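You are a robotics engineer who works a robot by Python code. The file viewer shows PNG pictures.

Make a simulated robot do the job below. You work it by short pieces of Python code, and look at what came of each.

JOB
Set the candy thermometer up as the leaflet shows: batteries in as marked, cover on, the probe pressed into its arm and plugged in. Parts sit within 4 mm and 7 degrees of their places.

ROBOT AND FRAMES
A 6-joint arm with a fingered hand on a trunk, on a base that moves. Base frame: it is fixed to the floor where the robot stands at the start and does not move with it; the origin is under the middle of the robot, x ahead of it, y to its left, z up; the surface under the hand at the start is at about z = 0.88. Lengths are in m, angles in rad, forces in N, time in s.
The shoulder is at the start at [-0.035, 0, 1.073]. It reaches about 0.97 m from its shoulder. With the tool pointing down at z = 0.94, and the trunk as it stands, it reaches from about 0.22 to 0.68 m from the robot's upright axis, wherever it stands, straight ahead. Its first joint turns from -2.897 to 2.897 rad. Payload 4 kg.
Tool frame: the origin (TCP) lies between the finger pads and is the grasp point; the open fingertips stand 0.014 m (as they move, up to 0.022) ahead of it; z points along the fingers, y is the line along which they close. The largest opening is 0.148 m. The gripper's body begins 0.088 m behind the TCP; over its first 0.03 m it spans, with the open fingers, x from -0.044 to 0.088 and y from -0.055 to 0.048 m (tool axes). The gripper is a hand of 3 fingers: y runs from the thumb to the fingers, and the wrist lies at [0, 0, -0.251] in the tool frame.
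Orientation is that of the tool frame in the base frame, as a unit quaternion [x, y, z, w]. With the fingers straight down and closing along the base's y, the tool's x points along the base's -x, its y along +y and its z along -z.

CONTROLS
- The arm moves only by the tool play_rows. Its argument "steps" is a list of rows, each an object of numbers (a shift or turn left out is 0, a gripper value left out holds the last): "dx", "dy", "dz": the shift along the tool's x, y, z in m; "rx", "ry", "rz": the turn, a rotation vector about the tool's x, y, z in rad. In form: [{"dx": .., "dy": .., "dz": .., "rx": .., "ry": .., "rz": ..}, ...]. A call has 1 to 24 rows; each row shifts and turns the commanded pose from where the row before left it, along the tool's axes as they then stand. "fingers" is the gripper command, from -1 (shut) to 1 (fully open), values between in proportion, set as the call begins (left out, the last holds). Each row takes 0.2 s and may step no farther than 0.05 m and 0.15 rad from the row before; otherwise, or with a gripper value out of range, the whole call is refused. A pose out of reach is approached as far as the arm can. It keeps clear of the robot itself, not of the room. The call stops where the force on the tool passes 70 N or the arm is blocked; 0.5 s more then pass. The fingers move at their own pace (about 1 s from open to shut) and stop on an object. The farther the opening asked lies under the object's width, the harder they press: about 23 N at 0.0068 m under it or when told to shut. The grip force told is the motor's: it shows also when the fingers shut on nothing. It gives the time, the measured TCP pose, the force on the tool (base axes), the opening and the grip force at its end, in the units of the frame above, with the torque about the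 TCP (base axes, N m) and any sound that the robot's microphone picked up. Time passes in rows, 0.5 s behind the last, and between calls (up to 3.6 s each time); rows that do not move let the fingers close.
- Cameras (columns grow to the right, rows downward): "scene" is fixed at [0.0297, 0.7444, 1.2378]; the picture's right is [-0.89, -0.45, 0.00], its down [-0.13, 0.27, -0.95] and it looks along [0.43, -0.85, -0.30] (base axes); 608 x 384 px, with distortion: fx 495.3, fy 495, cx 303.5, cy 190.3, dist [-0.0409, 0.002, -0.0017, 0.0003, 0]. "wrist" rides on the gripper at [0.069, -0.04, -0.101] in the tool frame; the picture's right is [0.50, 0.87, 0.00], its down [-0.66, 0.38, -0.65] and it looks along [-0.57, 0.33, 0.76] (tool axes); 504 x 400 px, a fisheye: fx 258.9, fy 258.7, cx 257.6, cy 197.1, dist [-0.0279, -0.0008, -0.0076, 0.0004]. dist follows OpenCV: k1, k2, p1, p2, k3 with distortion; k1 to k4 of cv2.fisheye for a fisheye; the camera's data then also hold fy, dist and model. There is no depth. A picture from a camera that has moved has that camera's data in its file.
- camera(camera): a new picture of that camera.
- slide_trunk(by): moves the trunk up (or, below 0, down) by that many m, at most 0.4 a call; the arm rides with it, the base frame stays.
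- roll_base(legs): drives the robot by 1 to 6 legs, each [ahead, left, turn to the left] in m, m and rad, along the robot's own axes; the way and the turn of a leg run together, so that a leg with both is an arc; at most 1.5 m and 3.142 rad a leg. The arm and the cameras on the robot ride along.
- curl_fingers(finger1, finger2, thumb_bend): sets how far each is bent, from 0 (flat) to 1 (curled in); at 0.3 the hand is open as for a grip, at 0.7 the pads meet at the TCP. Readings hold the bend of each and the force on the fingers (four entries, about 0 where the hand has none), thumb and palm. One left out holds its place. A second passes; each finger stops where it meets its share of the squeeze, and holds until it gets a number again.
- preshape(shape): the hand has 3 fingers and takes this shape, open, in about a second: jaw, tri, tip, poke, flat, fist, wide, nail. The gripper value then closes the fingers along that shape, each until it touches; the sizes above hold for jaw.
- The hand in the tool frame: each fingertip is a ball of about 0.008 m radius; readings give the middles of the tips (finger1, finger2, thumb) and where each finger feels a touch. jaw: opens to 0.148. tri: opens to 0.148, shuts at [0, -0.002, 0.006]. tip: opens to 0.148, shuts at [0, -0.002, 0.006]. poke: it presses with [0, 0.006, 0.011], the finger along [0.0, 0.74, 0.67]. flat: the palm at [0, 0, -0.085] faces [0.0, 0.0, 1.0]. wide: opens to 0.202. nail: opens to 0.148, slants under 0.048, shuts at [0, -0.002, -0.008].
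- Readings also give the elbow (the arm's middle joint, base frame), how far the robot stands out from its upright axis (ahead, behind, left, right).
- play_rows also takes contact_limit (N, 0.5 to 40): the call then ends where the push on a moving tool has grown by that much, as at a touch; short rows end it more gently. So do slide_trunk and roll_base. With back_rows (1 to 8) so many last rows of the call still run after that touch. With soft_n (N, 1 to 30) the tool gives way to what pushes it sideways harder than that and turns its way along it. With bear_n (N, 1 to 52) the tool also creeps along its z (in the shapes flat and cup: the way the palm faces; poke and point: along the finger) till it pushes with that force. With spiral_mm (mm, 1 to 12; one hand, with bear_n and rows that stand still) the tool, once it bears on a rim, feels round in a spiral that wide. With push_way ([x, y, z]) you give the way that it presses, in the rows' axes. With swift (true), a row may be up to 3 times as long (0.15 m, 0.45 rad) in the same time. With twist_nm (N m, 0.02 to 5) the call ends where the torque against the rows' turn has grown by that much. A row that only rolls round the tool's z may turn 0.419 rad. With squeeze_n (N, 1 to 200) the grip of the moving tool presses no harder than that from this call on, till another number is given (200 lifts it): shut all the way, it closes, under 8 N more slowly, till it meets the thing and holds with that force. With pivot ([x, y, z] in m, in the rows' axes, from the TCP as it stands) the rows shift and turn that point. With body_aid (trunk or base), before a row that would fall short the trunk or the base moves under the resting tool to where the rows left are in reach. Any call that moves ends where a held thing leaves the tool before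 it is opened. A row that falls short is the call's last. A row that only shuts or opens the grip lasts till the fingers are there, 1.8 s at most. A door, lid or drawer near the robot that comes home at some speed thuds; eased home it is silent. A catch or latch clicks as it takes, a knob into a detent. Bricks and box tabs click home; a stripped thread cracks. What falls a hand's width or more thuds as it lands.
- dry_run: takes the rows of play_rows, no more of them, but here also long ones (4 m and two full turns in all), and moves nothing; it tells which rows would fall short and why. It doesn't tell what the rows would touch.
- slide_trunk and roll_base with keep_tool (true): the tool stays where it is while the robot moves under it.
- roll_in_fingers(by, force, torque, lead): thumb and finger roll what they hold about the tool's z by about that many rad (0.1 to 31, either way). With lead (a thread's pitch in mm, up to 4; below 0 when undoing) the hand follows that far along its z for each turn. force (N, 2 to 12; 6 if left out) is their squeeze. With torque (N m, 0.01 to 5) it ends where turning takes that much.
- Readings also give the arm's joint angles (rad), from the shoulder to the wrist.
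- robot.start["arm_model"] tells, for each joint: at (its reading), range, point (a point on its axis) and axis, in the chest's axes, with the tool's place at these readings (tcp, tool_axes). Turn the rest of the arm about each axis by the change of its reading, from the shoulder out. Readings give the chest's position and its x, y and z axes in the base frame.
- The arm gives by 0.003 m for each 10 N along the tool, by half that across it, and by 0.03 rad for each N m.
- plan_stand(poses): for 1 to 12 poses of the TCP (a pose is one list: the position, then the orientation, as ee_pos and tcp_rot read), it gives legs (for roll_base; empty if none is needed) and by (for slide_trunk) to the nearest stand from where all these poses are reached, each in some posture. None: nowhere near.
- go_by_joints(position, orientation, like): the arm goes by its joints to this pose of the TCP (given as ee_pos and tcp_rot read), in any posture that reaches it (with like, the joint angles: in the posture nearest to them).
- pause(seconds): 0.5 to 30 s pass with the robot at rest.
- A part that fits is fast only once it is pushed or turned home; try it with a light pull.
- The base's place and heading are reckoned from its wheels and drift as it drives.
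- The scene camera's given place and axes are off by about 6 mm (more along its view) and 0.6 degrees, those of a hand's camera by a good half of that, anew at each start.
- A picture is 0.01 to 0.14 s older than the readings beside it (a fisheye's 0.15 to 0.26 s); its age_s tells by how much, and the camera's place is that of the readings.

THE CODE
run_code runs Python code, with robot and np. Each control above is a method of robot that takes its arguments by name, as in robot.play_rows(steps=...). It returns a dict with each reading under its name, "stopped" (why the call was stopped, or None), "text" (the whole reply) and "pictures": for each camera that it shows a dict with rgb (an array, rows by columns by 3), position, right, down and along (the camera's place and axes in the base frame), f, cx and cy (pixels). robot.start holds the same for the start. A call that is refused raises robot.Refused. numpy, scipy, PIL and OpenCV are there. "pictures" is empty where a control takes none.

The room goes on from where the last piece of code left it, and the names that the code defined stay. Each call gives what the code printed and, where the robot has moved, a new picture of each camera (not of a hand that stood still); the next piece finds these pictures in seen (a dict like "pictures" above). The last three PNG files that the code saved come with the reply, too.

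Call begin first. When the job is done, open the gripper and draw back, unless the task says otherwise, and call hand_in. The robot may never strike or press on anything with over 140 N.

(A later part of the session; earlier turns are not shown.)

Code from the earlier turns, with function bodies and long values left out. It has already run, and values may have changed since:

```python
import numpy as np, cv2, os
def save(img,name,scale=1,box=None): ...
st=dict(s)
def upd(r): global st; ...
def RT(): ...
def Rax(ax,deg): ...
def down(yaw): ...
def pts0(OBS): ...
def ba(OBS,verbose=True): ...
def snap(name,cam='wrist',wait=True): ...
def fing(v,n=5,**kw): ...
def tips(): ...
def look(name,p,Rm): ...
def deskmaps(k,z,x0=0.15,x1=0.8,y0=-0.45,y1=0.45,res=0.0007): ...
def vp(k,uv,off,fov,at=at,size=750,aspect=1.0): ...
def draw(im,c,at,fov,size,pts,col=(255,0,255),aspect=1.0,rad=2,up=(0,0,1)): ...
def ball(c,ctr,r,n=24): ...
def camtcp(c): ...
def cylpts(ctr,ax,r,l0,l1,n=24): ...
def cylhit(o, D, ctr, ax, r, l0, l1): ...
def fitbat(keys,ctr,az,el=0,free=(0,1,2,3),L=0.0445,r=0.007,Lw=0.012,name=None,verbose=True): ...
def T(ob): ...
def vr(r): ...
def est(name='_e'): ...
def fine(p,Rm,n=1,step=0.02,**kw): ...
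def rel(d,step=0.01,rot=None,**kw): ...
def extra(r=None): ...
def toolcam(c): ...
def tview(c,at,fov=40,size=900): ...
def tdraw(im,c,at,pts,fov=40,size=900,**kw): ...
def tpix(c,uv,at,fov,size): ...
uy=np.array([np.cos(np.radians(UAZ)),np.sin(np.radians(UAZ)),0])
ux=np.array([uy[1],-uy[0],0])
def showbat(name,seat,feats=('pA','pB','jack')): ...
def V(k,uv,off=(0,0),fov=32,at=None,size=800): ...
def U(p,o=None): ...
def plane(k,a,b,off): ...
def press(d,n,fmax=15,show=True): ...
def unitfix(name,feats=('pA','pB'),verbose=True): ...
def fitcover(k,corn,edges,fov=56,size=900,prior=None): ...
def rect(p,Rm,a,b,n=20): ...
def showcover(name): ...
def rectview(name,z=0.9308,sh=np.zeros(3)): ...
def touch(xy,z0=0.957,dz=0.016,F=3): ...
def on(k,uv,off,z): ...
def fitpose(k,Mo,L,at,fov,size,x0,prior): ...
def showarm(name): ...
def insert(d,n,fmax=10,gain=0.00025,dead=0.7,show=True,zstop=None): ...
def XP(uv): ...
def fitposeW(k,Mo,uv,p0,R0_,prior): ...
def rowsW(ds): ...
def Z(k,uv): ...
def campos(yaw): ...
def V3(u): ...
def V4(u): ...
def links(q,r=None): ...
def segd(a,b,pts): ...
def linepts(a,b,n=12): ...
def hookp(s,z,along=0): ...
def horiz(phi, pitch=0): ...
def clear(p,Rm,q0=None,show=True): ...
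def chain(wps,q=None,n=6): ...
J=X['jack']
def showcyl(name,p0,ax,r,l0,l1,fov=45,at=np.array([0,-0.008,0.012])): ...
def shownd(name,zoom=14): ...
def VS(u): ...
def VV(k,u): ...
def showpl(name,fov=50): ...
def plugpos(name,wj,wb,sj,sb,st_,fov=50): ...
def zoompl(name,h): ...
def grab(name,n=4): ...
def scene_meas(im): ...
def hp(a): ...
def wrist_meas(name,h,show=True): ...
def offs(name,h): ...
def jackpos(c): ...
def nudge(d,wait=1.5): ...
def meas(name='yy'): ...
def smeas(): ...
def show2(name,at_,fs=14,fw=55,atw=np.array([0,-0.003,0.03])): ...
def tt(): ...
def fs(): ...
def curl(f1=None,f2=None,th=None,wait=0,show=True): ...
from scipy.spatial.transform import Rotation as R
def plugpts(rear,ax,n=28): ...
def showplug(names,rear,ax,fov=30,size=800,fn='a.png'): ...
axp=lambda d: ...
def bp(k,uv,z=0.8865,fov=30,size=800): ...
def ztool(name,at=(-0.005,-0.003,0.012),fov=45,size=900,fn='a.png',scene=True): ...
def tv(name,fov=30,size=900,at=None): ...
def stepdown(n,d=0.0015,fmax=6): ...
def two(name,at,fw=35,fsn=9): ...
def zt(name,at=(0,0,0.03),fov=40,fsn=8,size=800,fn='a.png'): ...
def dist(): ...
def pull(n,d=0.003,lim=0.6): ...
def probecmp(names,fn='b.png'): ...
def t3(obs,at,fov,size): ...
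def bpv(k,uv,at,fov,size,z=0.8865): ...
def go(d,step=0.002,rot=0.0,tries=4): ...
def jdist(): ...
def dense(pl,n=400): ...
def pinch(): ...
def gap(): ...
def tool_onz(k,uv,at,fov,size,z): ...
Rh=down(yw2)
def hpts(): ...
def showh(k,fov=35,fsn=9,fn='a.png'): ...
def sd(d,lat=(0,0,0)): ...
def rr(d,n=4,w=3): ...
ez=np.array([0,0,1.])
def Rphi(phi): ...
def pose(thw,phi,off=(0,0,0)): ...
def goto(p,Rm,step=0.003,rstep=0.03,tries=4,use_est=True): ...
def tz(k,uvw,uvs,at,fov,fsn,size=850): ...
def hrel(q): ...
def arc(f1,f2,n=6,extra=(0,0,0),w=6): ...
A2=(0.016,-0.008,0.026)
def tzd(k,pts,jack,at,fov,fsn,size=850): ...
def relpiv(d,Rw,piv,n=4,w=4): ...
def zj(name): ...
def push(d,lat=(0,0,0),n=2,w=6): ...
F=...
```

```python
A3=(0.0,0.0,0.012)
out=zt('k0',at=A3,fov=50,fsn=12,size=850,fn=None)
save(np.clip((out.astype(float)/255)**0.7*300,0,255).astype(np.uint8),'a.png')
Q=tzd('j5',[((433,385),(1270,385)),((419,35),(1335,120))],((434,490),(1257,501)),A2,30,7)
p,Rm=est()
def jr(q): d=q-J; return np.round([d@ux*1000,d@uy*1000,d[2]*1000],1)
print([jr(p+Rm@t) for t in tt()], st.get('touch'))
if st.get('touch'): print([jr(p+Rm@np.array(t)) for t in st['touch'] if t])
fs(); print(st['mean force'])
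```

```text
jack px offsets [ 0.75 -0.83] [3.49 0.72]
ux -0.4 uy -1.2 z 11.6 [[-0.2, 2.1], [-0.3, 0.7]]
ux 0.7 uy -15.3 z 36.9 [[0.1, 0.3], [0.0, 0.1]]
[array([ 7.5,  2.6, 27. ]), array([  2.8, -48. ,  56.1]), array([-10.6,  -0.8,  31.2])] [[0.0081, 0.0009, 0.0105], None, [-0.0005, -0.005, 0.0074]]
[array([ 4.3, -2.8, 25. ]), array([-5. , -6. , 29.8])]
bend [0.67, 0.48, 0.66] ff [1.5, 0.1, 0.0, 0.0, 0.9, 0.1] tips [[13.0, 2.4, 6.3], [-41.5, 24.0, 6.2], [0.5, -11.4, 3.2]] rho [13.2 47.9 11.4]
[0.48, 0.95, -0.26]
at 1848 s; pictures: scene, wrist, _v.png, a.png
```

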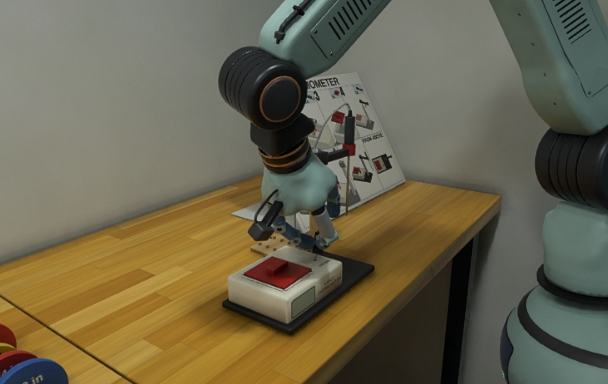

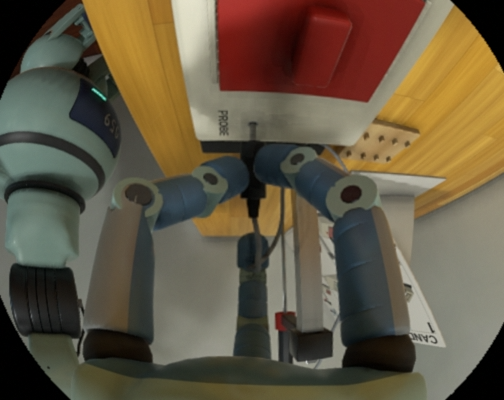

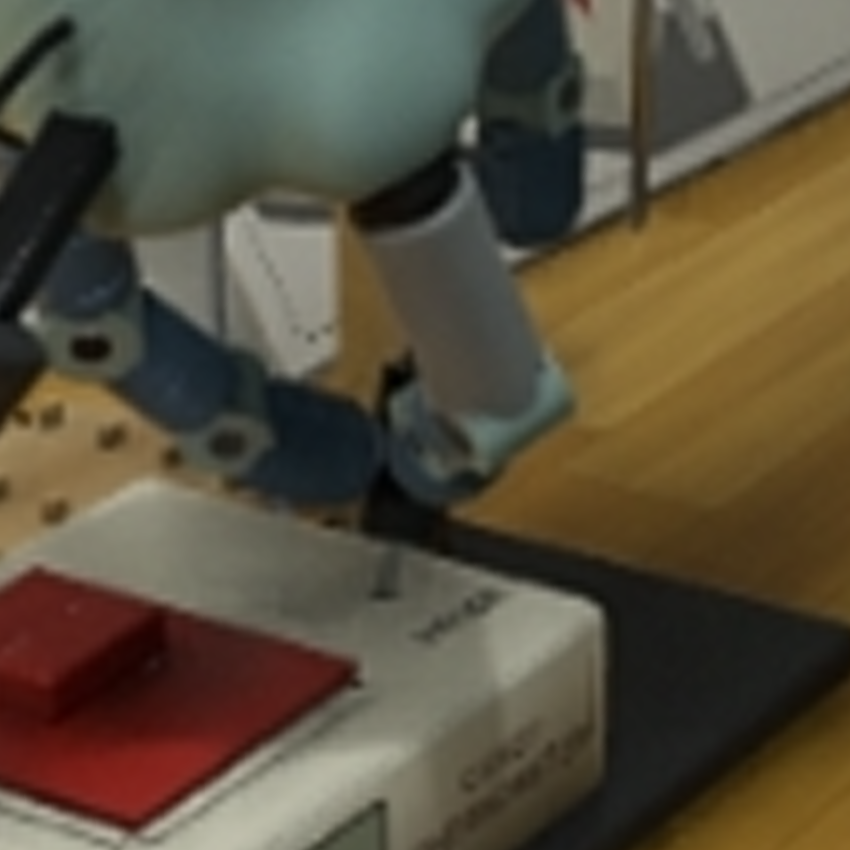

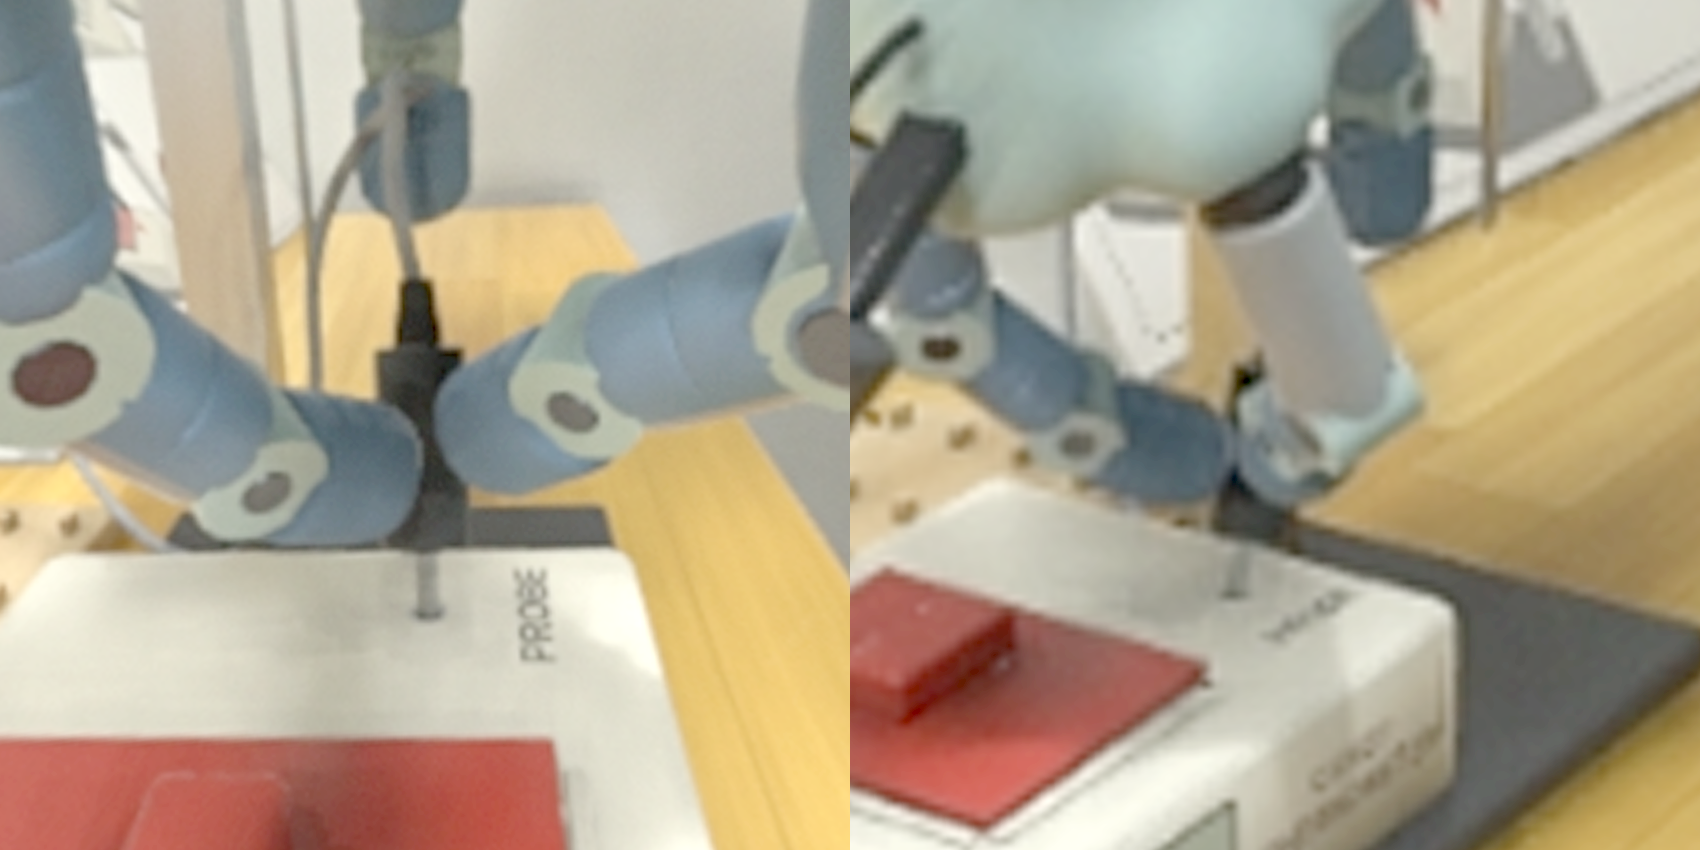

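```python
curl(f2=0.54,wait=0.5); curl(f2=0.59,wait=0.5)
def zk(name,at=A3,fov=50,fsn=12):
    out=zt(name,at=at,fov=fov,fsn=fsn,size=850,fn=None)
    save(np.clip((out.astype(float)/255)**0.7*300,0,255).astype(np.uint8),'a.png')
    p,Rm=est(); print('tips',[jr(p+Rm@t).tolist() for t in tt()],'centre',jr(p+Rm@np.array([0,0,0.006])),'F',st['mean force'])
zk('k1')
```

```text
bend [0.69, 0.54, 0.67] ff [0.6, 0.1, 0.1, 0.0, 0.5, 0.0] tips [[11.0, 1.2, 4.7], [-33.2, 19.2, 6.2], [0.0, -13.8, 6.2]] rho [11.1 38.4 13.8]
bend [0.69, 0.59, 0.67] ff [1.2, 0.0, 0.0, 0.0, 0.8, 0.1] tips [[11.0, 1.2, 4.7], [-24.8, 15.1, 5.7], [-0.1, -12.4, 4.7]] rho [11.1 29.  12.4]
tips [[5.2, 2.0, 28.8], [1.9, -31.7, 47.0], [-11.9, -2.0, 29.8]] centre [-0.7 -7.  32. ] F [0.13, 0.84, 0.34]
at 1852 s; pictures: scene, wrist, _v.png, a.png
```

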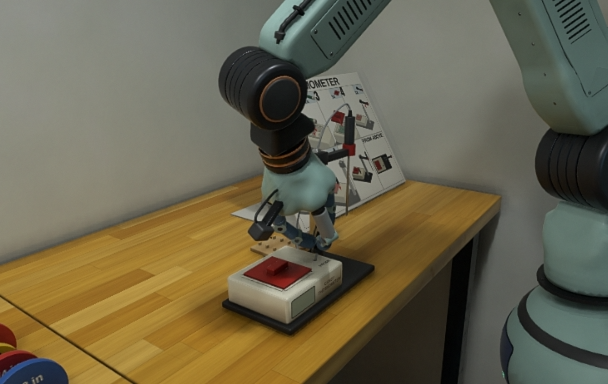

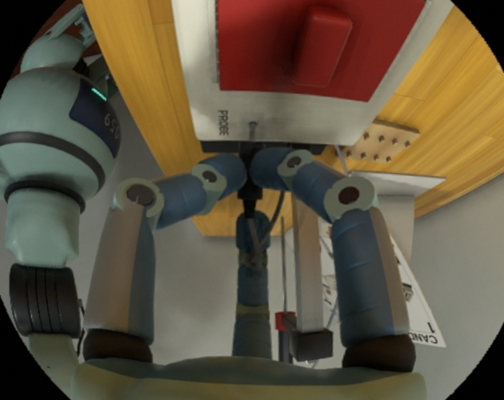

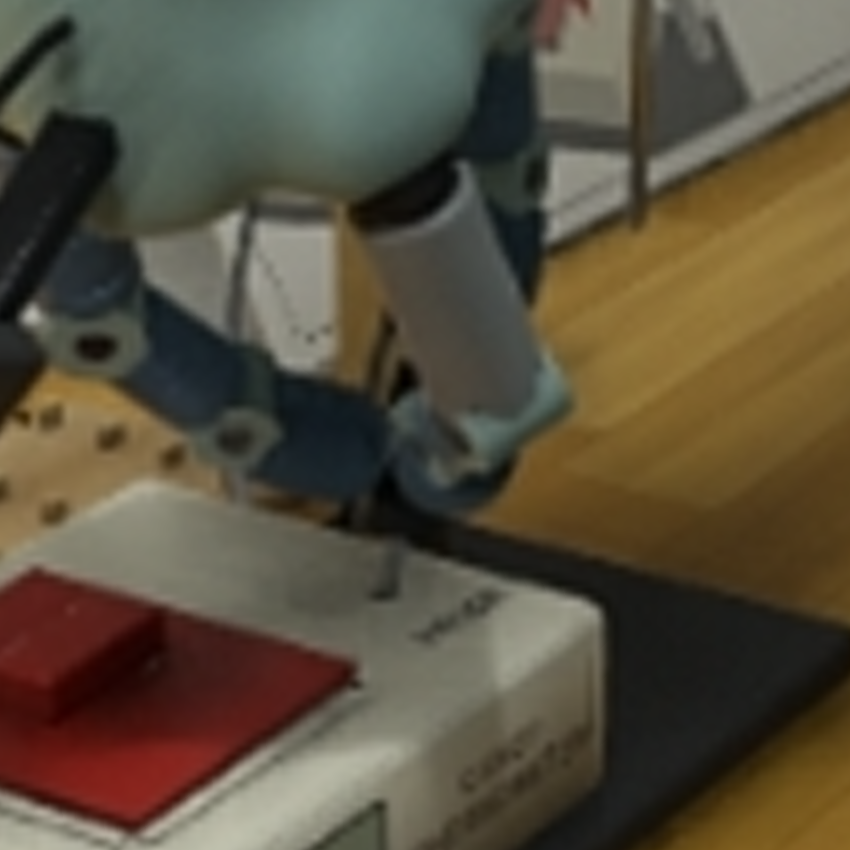

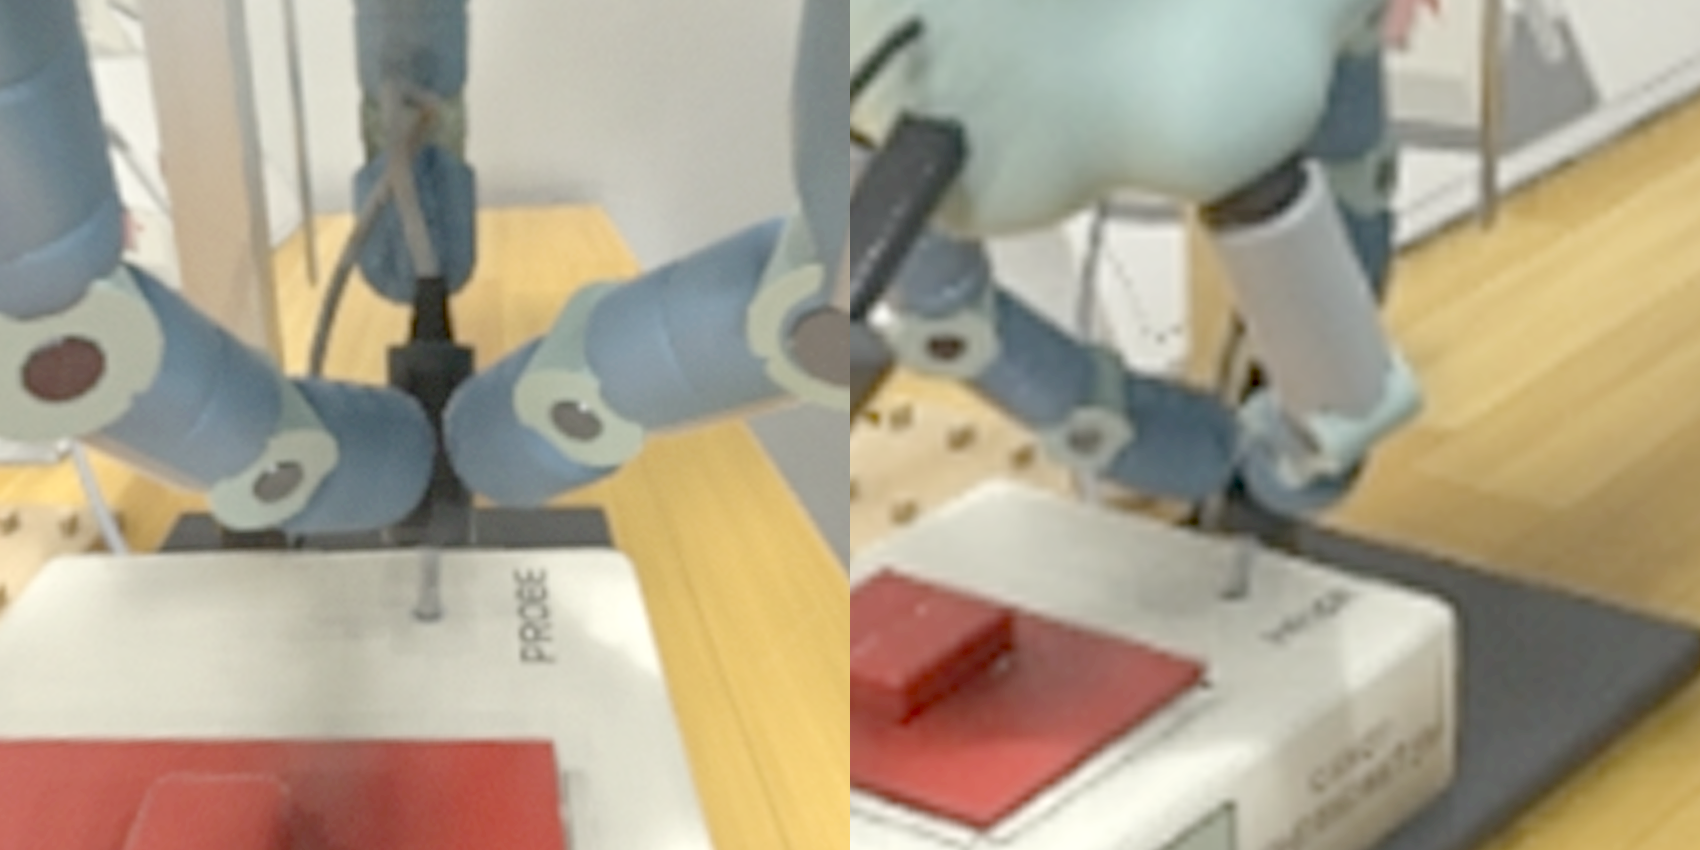

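```python
curl(f1=0.645,th=0.645,wait=0.6)
zk('k2')
```

```text
bend [0.64, 0.59, 0.64] ff [0.0, 0.0, 0.0, 0.1, 0.1, 0.0] tips [[16.5, 10.5, 6.1], [-24.8, 14.9, 6.0], [0.2, -20.4, 5.9]] rho [19.6 28.9 20.4]
tips [[16.1, 2.1, 27.7], [1.8, -32.0, 46.6], [-18.8, 0.3, 26.5]] centre [-0.6 -7.1 32. ] F [-0.17, 0.3, -0.16]
at 1854 s; pictures: scene, wrist, _v.png, a.png
```

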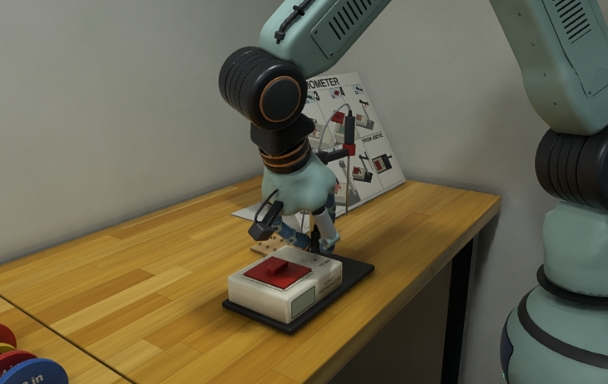

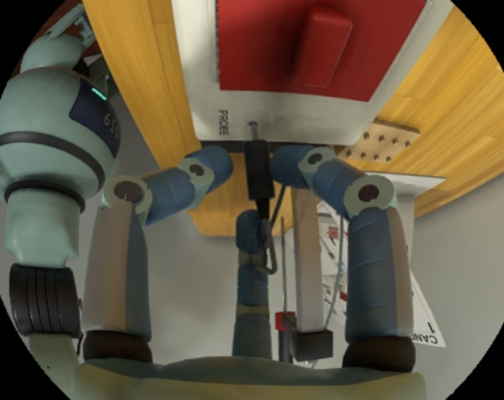

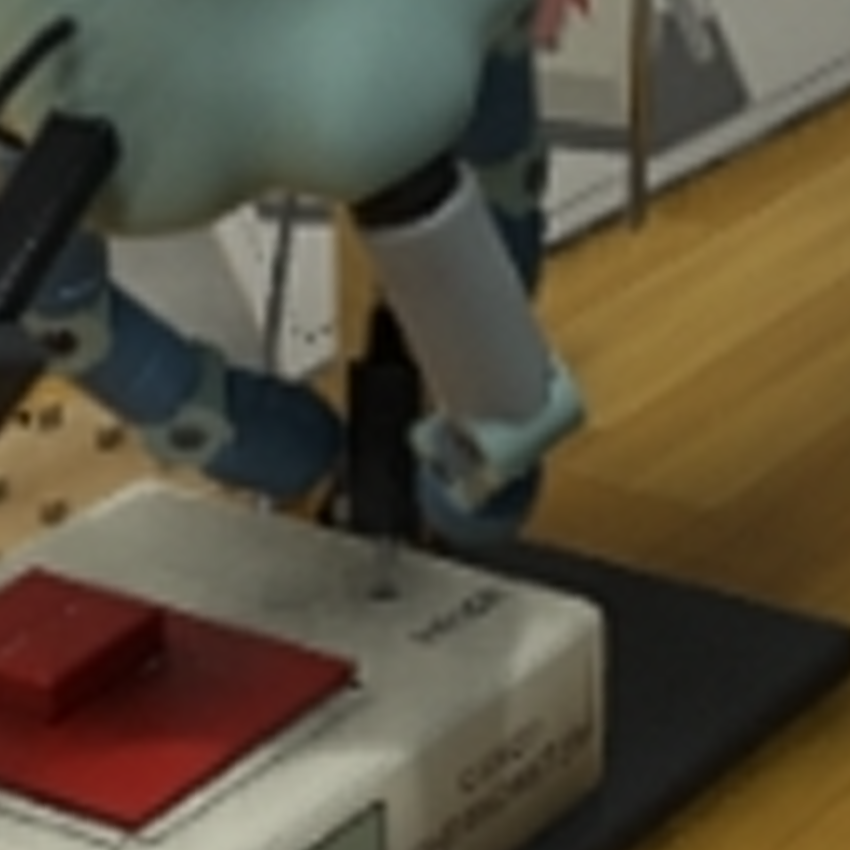

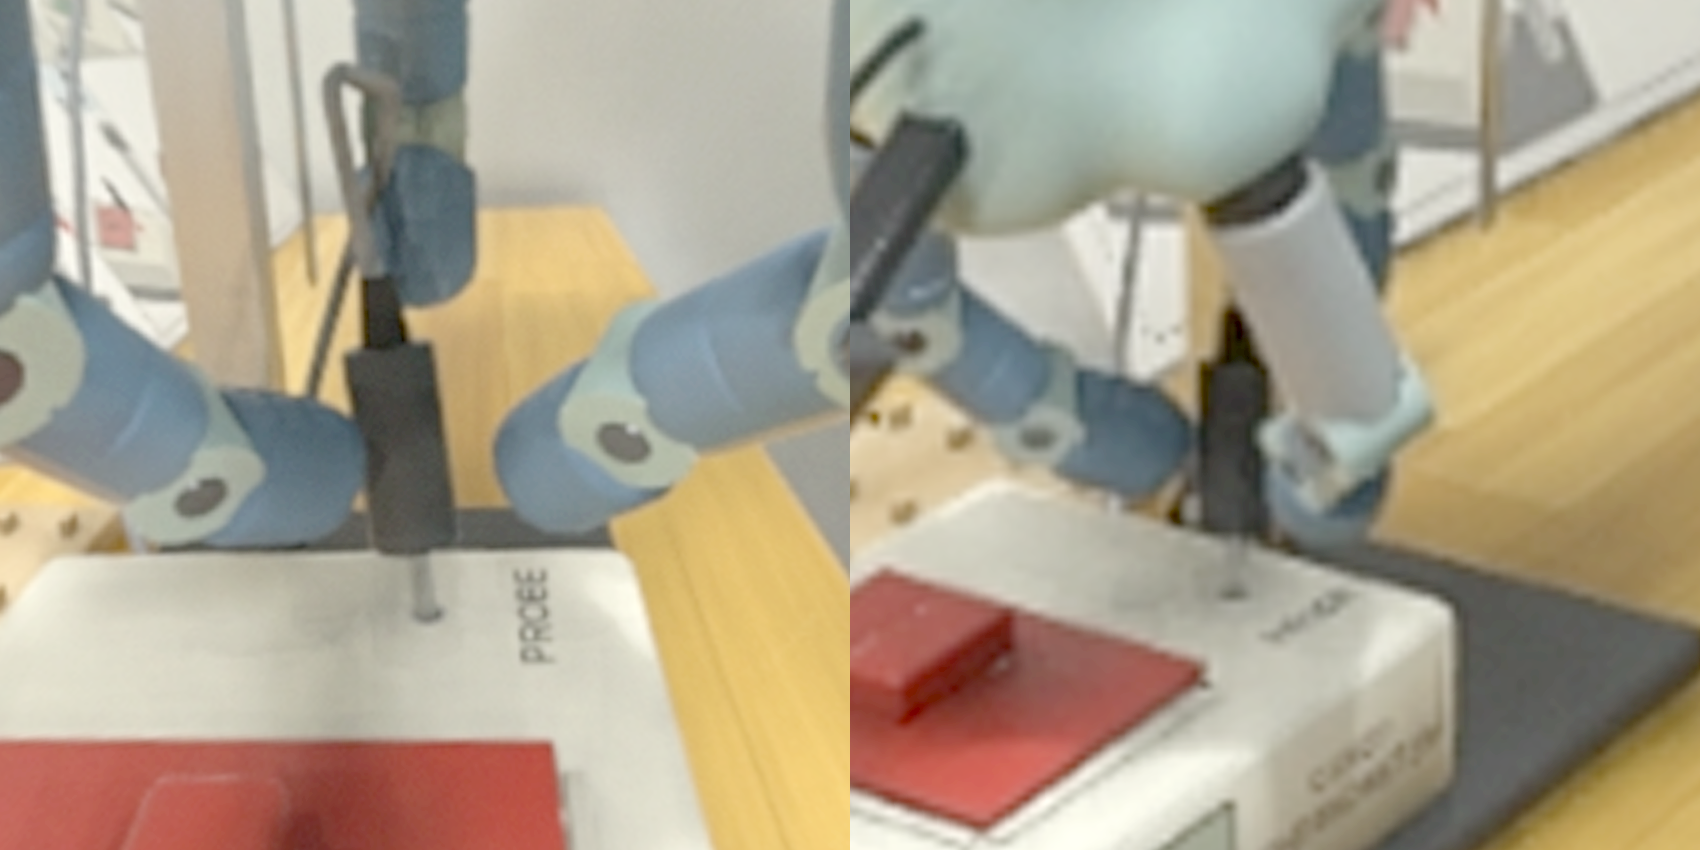

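```python
cT=np.array([0,0,0.006])
Rv=down(-130) if 'down' in globals() else None
print(np.degrees(R.from_matrix(Rv@RT().T).as_rotvec()), Rh)
def jw(a,b,c): return J+ux*a/1000+uy*b/1000+ez*c/1000
rv=R.from_matrix(Rv@RT().T).as_rotvec(); Rmid=R.from_rotvec(rv/2).as_matrix()@RT()
chain([(jw(1.5,-5,29)-Rmid@cT,Rmid),(jw(2,-3.5,27)-Rv@cT,Rv),(jw(0,0,15)-Rv@cT,Rv)])
```

```text
[30.2902 -2.6441 -5.3384] [[ 0.7072  0.7071  0.    ]
 [ 0.7071 -0.7072  0.    ]
 [ 0.      0.     -1.    ]]
[0.309 0.157 0.966] q [-0.61  0.13  0.    2.07 -0.36  1.    1.49] err 0.0 elbow [0.1  0.05 1.42] {'stand': [0.31, 0.289, 0.19, 0.099], 'leaf': [0.489, 0.469, 0.362, 0.28]}
[0.31  0.157 0.964] q [-0.46  0.03 -0.    2.17 -0.11  0.79  1.23] err 0.0 elbow [0.07 0.02 1.43] {'stand': [0.322, 0.291, 0.157, 0.075], 'leaf': [0.489, 0.475, 0.323, 0.262]}
[0.308 0.161 0.952] q [-0.47  0.06  0.    2.18 -0.11  0.75  1.24] err 0.0 elbow [0.08 0.03 1.43] {'stand': [0.319, 0.284, 0.149, 0.079], 'leaf': [0.489, 0.469, 0.321, 0.261]}
at 1854 s; pictures: none, as the robot has not moved
```

```python
Rv=Rax(ux,-5)@down(-137); print(Rv[:,2])
rv=R.from_matrix(Rv@RT().T).as_rotvec(); Rmid=R.from_rotvec(rv/2).as_matrix()@RT()
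chain([(jw(1.5,-5.5,29)-Rmid@cT,Rmid),(jw(2,-3.5,27)-Rv@cT,Rv),(jw(0,0,15)-Rv@cT,Rv)])
goto(jw(1.5,-5.5,29.5)-Rmid@cT,Rmid,step=0.001,rstep=0.02)
zk('k3')
```

```text
[-0.014  -0.086  -0.9962]
[0.309 0.157 0.965] q [-0.62  0.16 -0.    2.04 -0.38  1.04  1.57] err 0.0 elbow [0.1  0.06 1.42] {'stand': [0.306, 0.287, 0.194, 0.102], 'leaf': [0.489, 0.466, 0.367, 0.282]}
[0.31  0.158 0.964] q [-0.51  0.07  0.    2.13 -0.2   0.86  1.46] err 0.0 elbow [0.08 0.03 1.43] {'stand': [0.318, 0.289, 0.167, 0.083], 'leaf': [0.489, 0.472, 0.334, 0.267]}
[0.308 0.162 0.952] q [-0.52  0.09  0.    2.14 -0.21  0.82  1.48] err 0.0 elbow [0.09 0.04 1.43] {'stand': [0.314, 0.283, 0.159, 0.087], 'leaf': [0.489, 0.466, 0.333, 0.266]}
est [0.3089 0.1581 0.9671] err [-0.2  0.9  1.1] rot [-0.1 -0.1 -0.2] F [0.19, 0.18, 0.0] gap 34.9 [0.1, 0.1, 0.1, 0.1, 0.0, 0.1]
tips [[18.8, 3.5, 28.3], [0.7, -32.2, 39.5], [-16.0, 5.8, 27.0]] centre [ 1.2 -4.6 30.6] F [0.09, 0.03, -0.52]
at 1858 s; pictures: scene, wrist, _v.png, a.png
```

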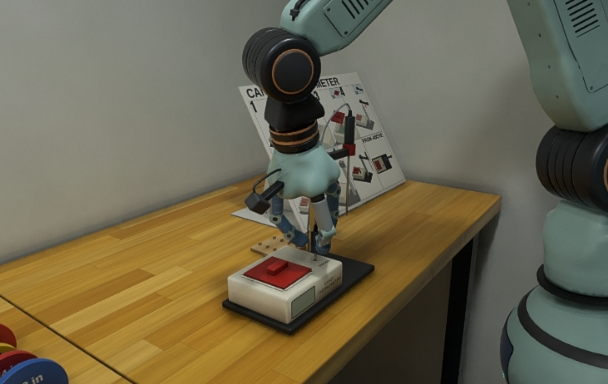

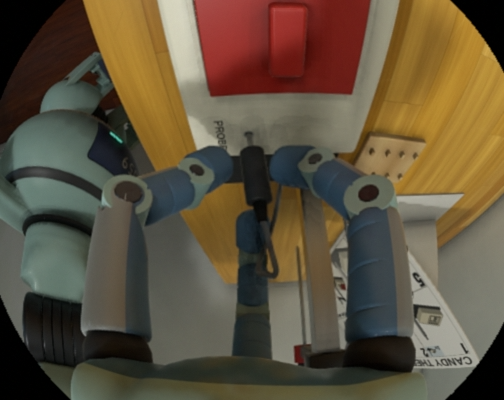

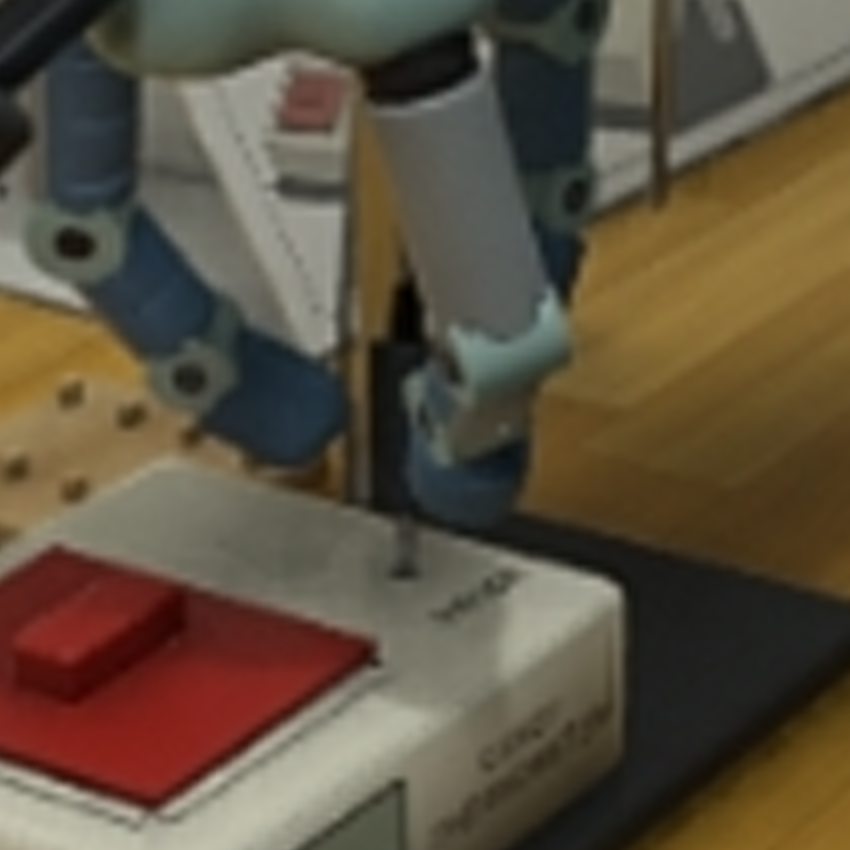

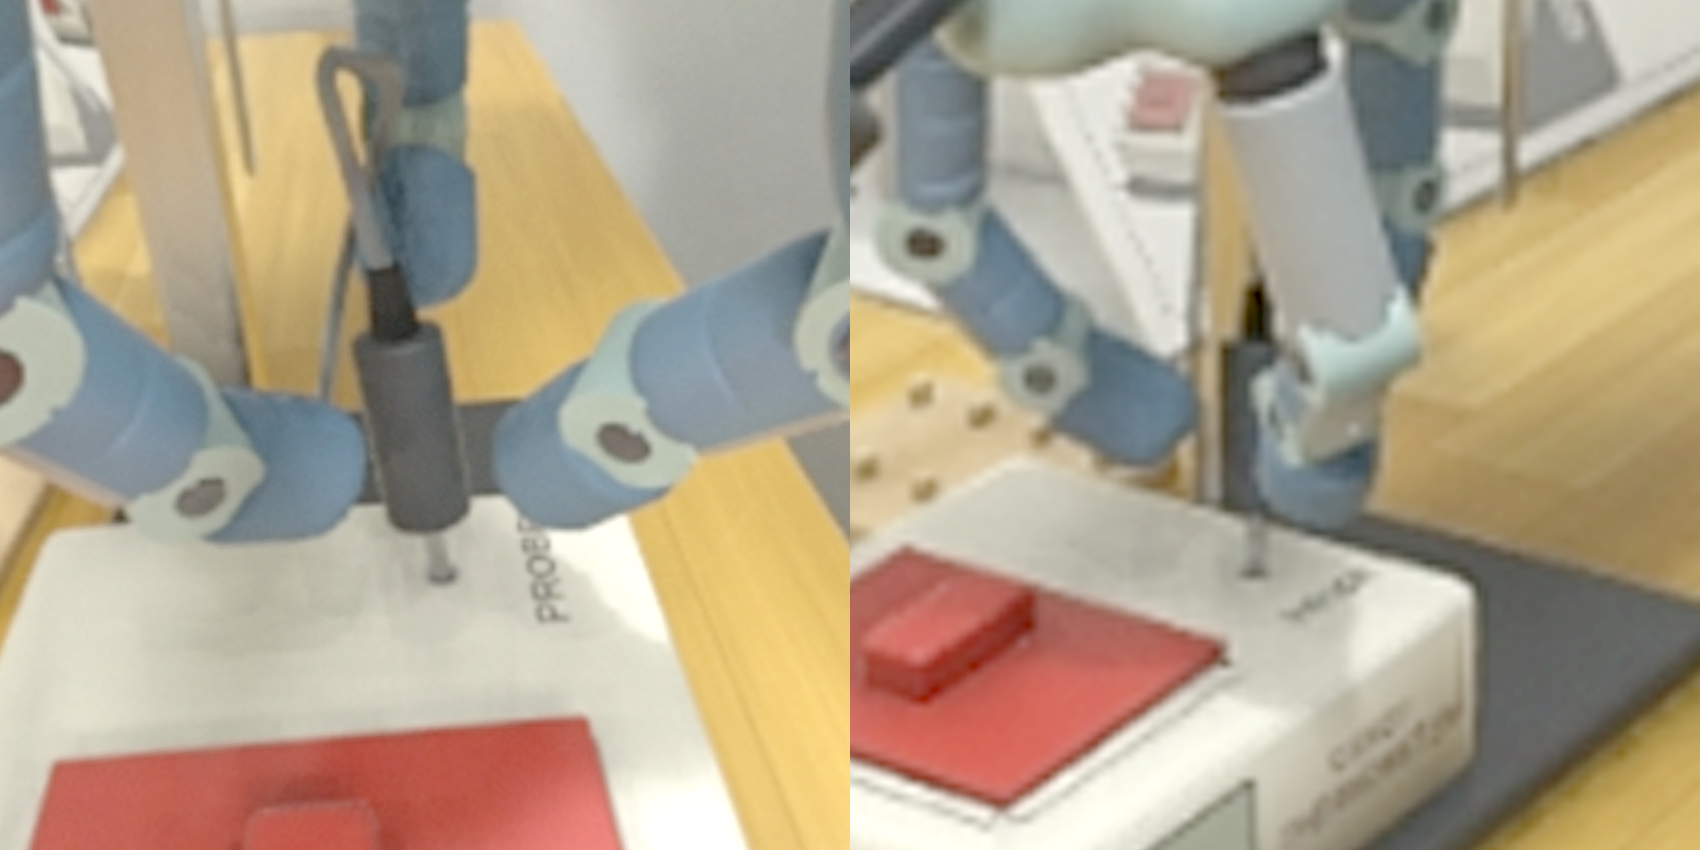

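```python
goto(jw(1.5,-3.5,30)-Rv@cT,Rv,step=0.001,rstep=0.02)
zk('k4')
```

```text
est [0.3084 0.1578 0.9668] err [-0.9 -0.1  0. ] rot [-0.1  0.1  0.2] F [0.53, -0.09, -0.25] gap 34.9 [0.1, 0.0, 0.1, 0.0, 0.1, 0.0]
tips [[19.0, 2.9, 29.3], [-2.7, -32.4, 32.6], [-15.4, 8.8, 29.0]] centre [ 0.6 -3.8 30. ] F [-0.54, 0.14, 0.06]
at 1862 s; pictures: scene, wrist, _v.png, a.png
```

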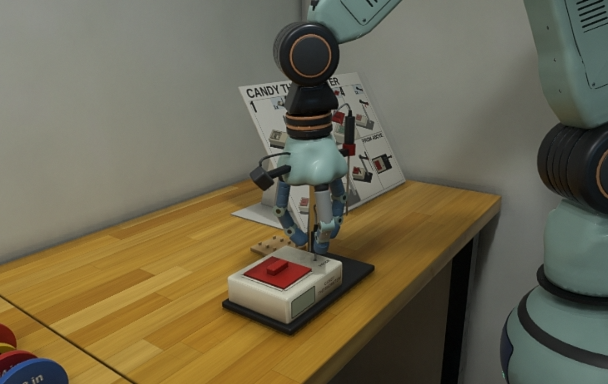

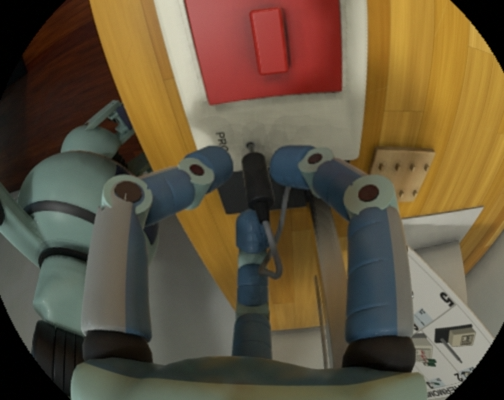

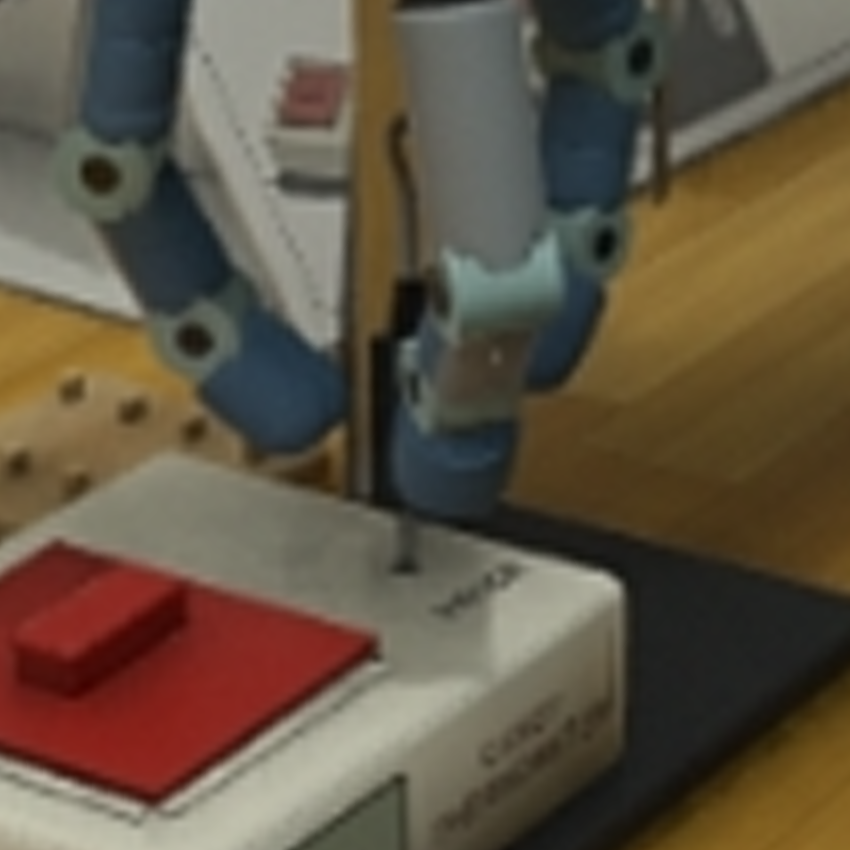

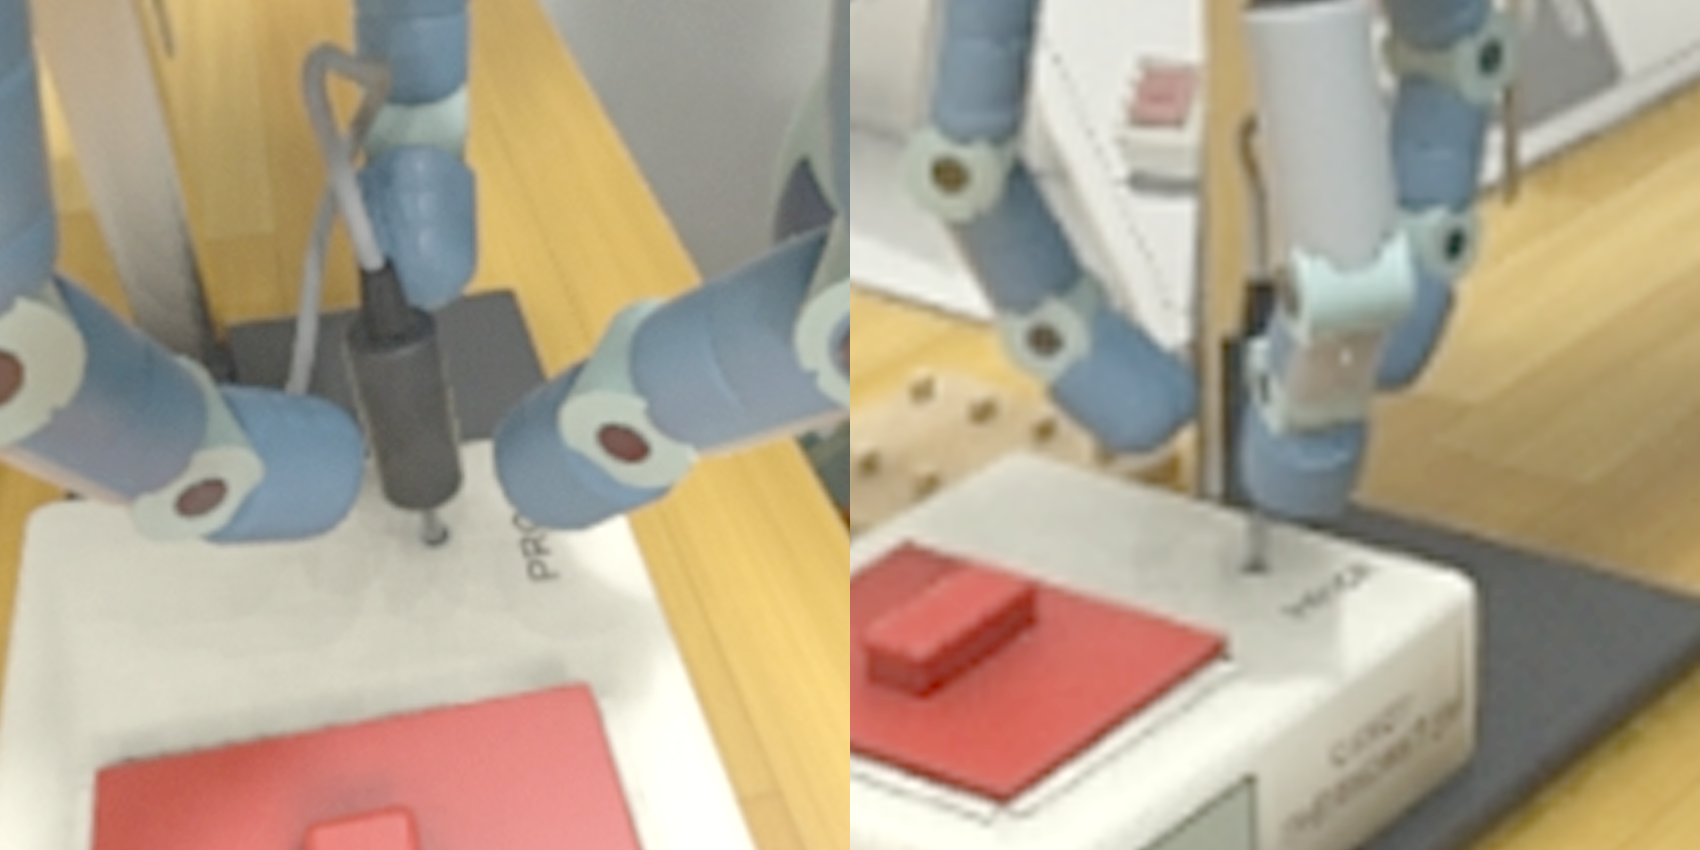

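```python
curl(f2=0.62,wait=0.5); curl(f2=0.64,wait=0.5)
rr(uy*0.002,n=3); 
curl(f1=0.655,f2=0.655,th=0.655,wait=0.5)
zk('k5')
```

```text
bend [0.64, 0.62, 0.64] ff [0.0, 0.1, 0.0, 0.0, 0.1, 0.1] tips [[16.5, 10.5, 6.1], [-19.6, 10.9, 6.4], [0.2, -20.4, 5.9]] rho [19.6 22.4 20.4]
bend [0.64, 0.64, 0.64] ff [0.0, 0.0, 0.1, 0.0, 0.1, 0.1] tips [[16.5, 10.5, 6.1], [-17.2, 9.8, 6.1], [0.2, -20.4, 5.9]] rho [19.6 19.8 20.4]
bend [0.65, 0.65, 0.65] ff [0.1, 0.1, 0.1, 0.0, 0.0, 0.0] tips [[15.2, 9.3, 5.5], [-15.3, 9.1, 5.3], [-0.2, -18.1, 6.5]] rho [17.8 17.8 18.1]
tips [[17.7, 3.9, 30.4], [-1.0, -20.1, 32.8], [-13.4, 8.2, 29.0]] centre [ 1.1 -2.6 30.5] F [0.0, 0.15, 0.24]
at 1868 s; pictures: scene, wrist, _v.png, a.png
```

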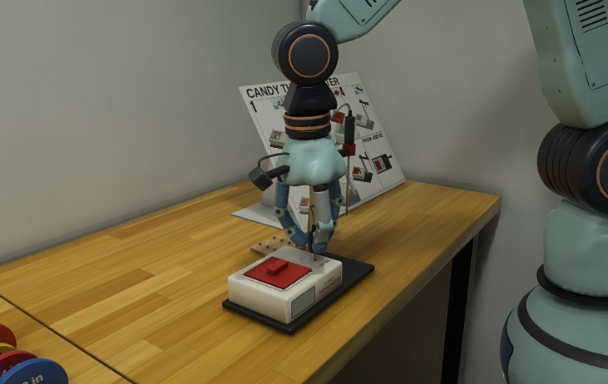

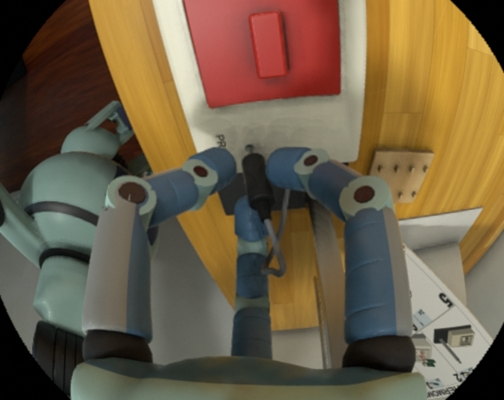

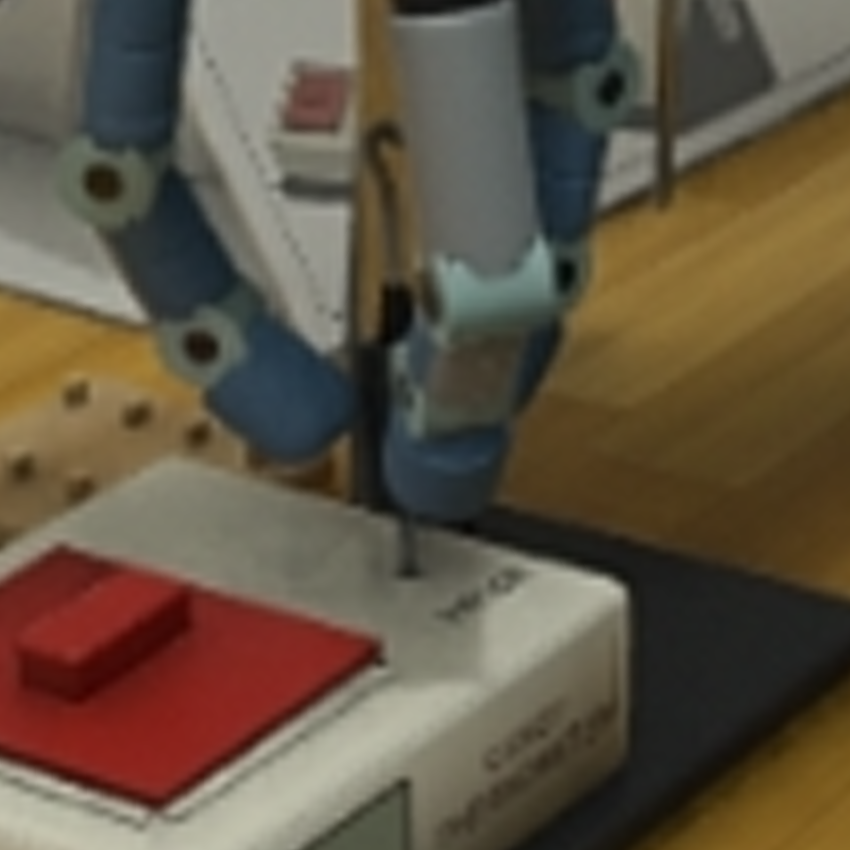

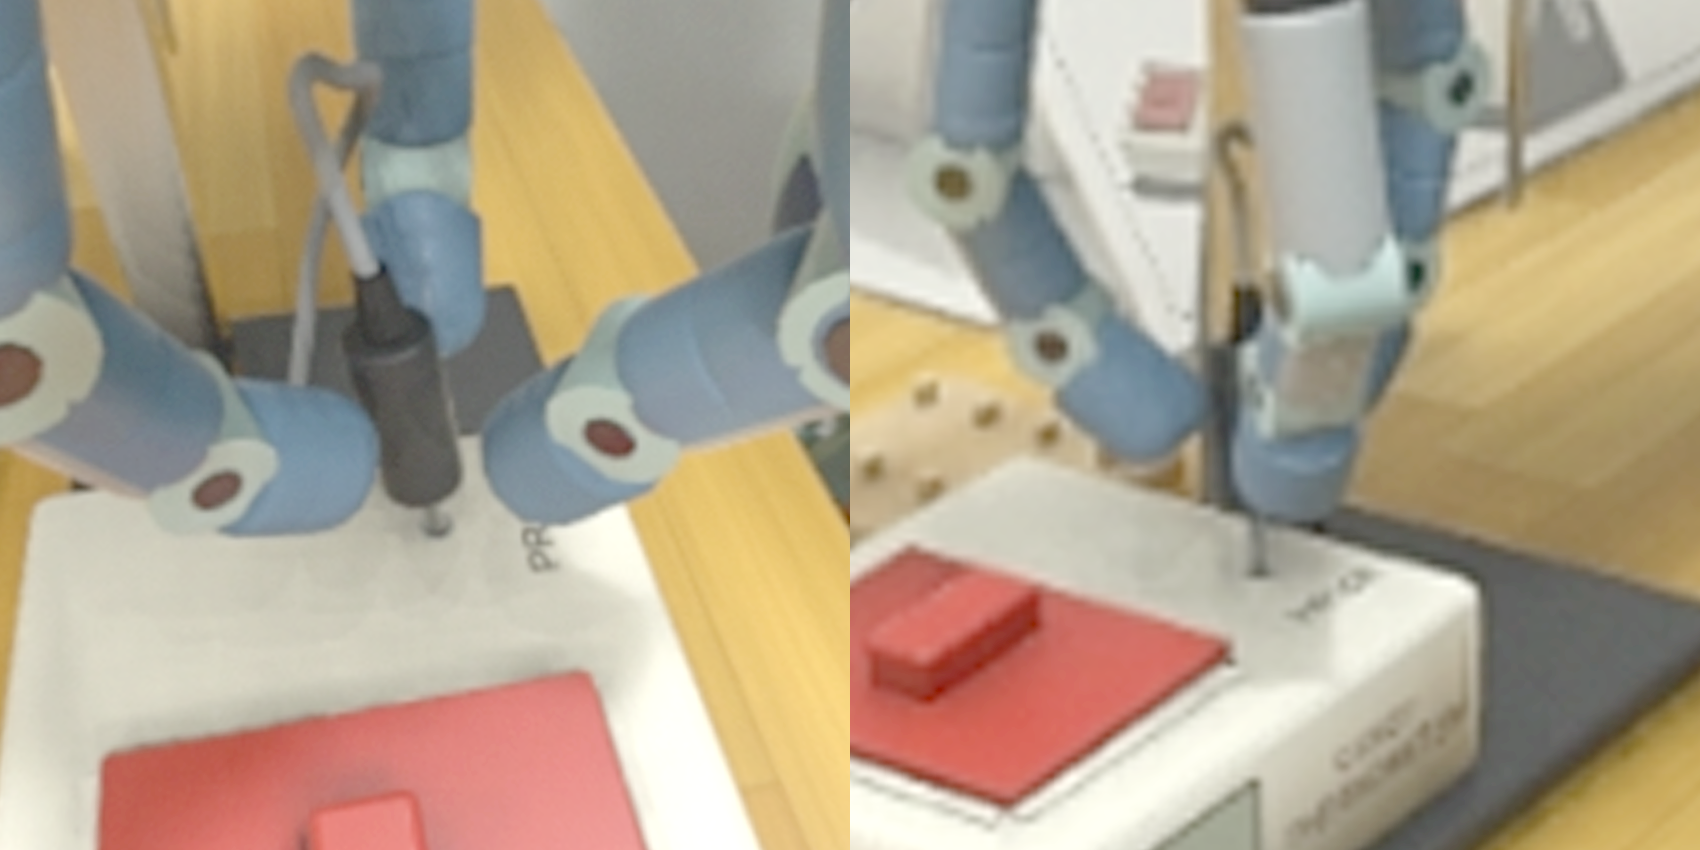

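```python
rr(uy*0.002-ux*0.001,n=3)
curl(f1=0.668,f2=0.668,th=0.668,wait=0.6)
curl(f1=0.678,f2=0.678,th=0.678,wait=0.6)
zk('k6',fov=40,fsn=9)
```

```text
bend [0.65, 0.66, 0.66] ff [1.7, 2.1, 0.0, 0.0, 0.1, 0.0] tips [[14.2, 7.8, 5.2], [-12.0, 7.5, 6.3], [-0.3, -15.9, 5.8]] rho [16.2 14.2 15.9]
bend [0.67, 0.66, 0.67] ff [5.9, 5.2, 0.1, 0.1, 0.0, 0.0] tips [[10.6, 5.4, 7.2], [-13.4, 5.3, 6.5], [-0.5, -13.8, 6.6]] rho [11.9 14.4 13.8]
tips [[10.9, 6.1, 28.8], [-3.8, -12.8, 31.1], [-11.1, 9.0, 29.1]] centre [ 0.2  1.1 30.4] F [0.67, 0.65, 0.36]
at 1873 s; pictures: scene, wrist, _v.png, a.png
```

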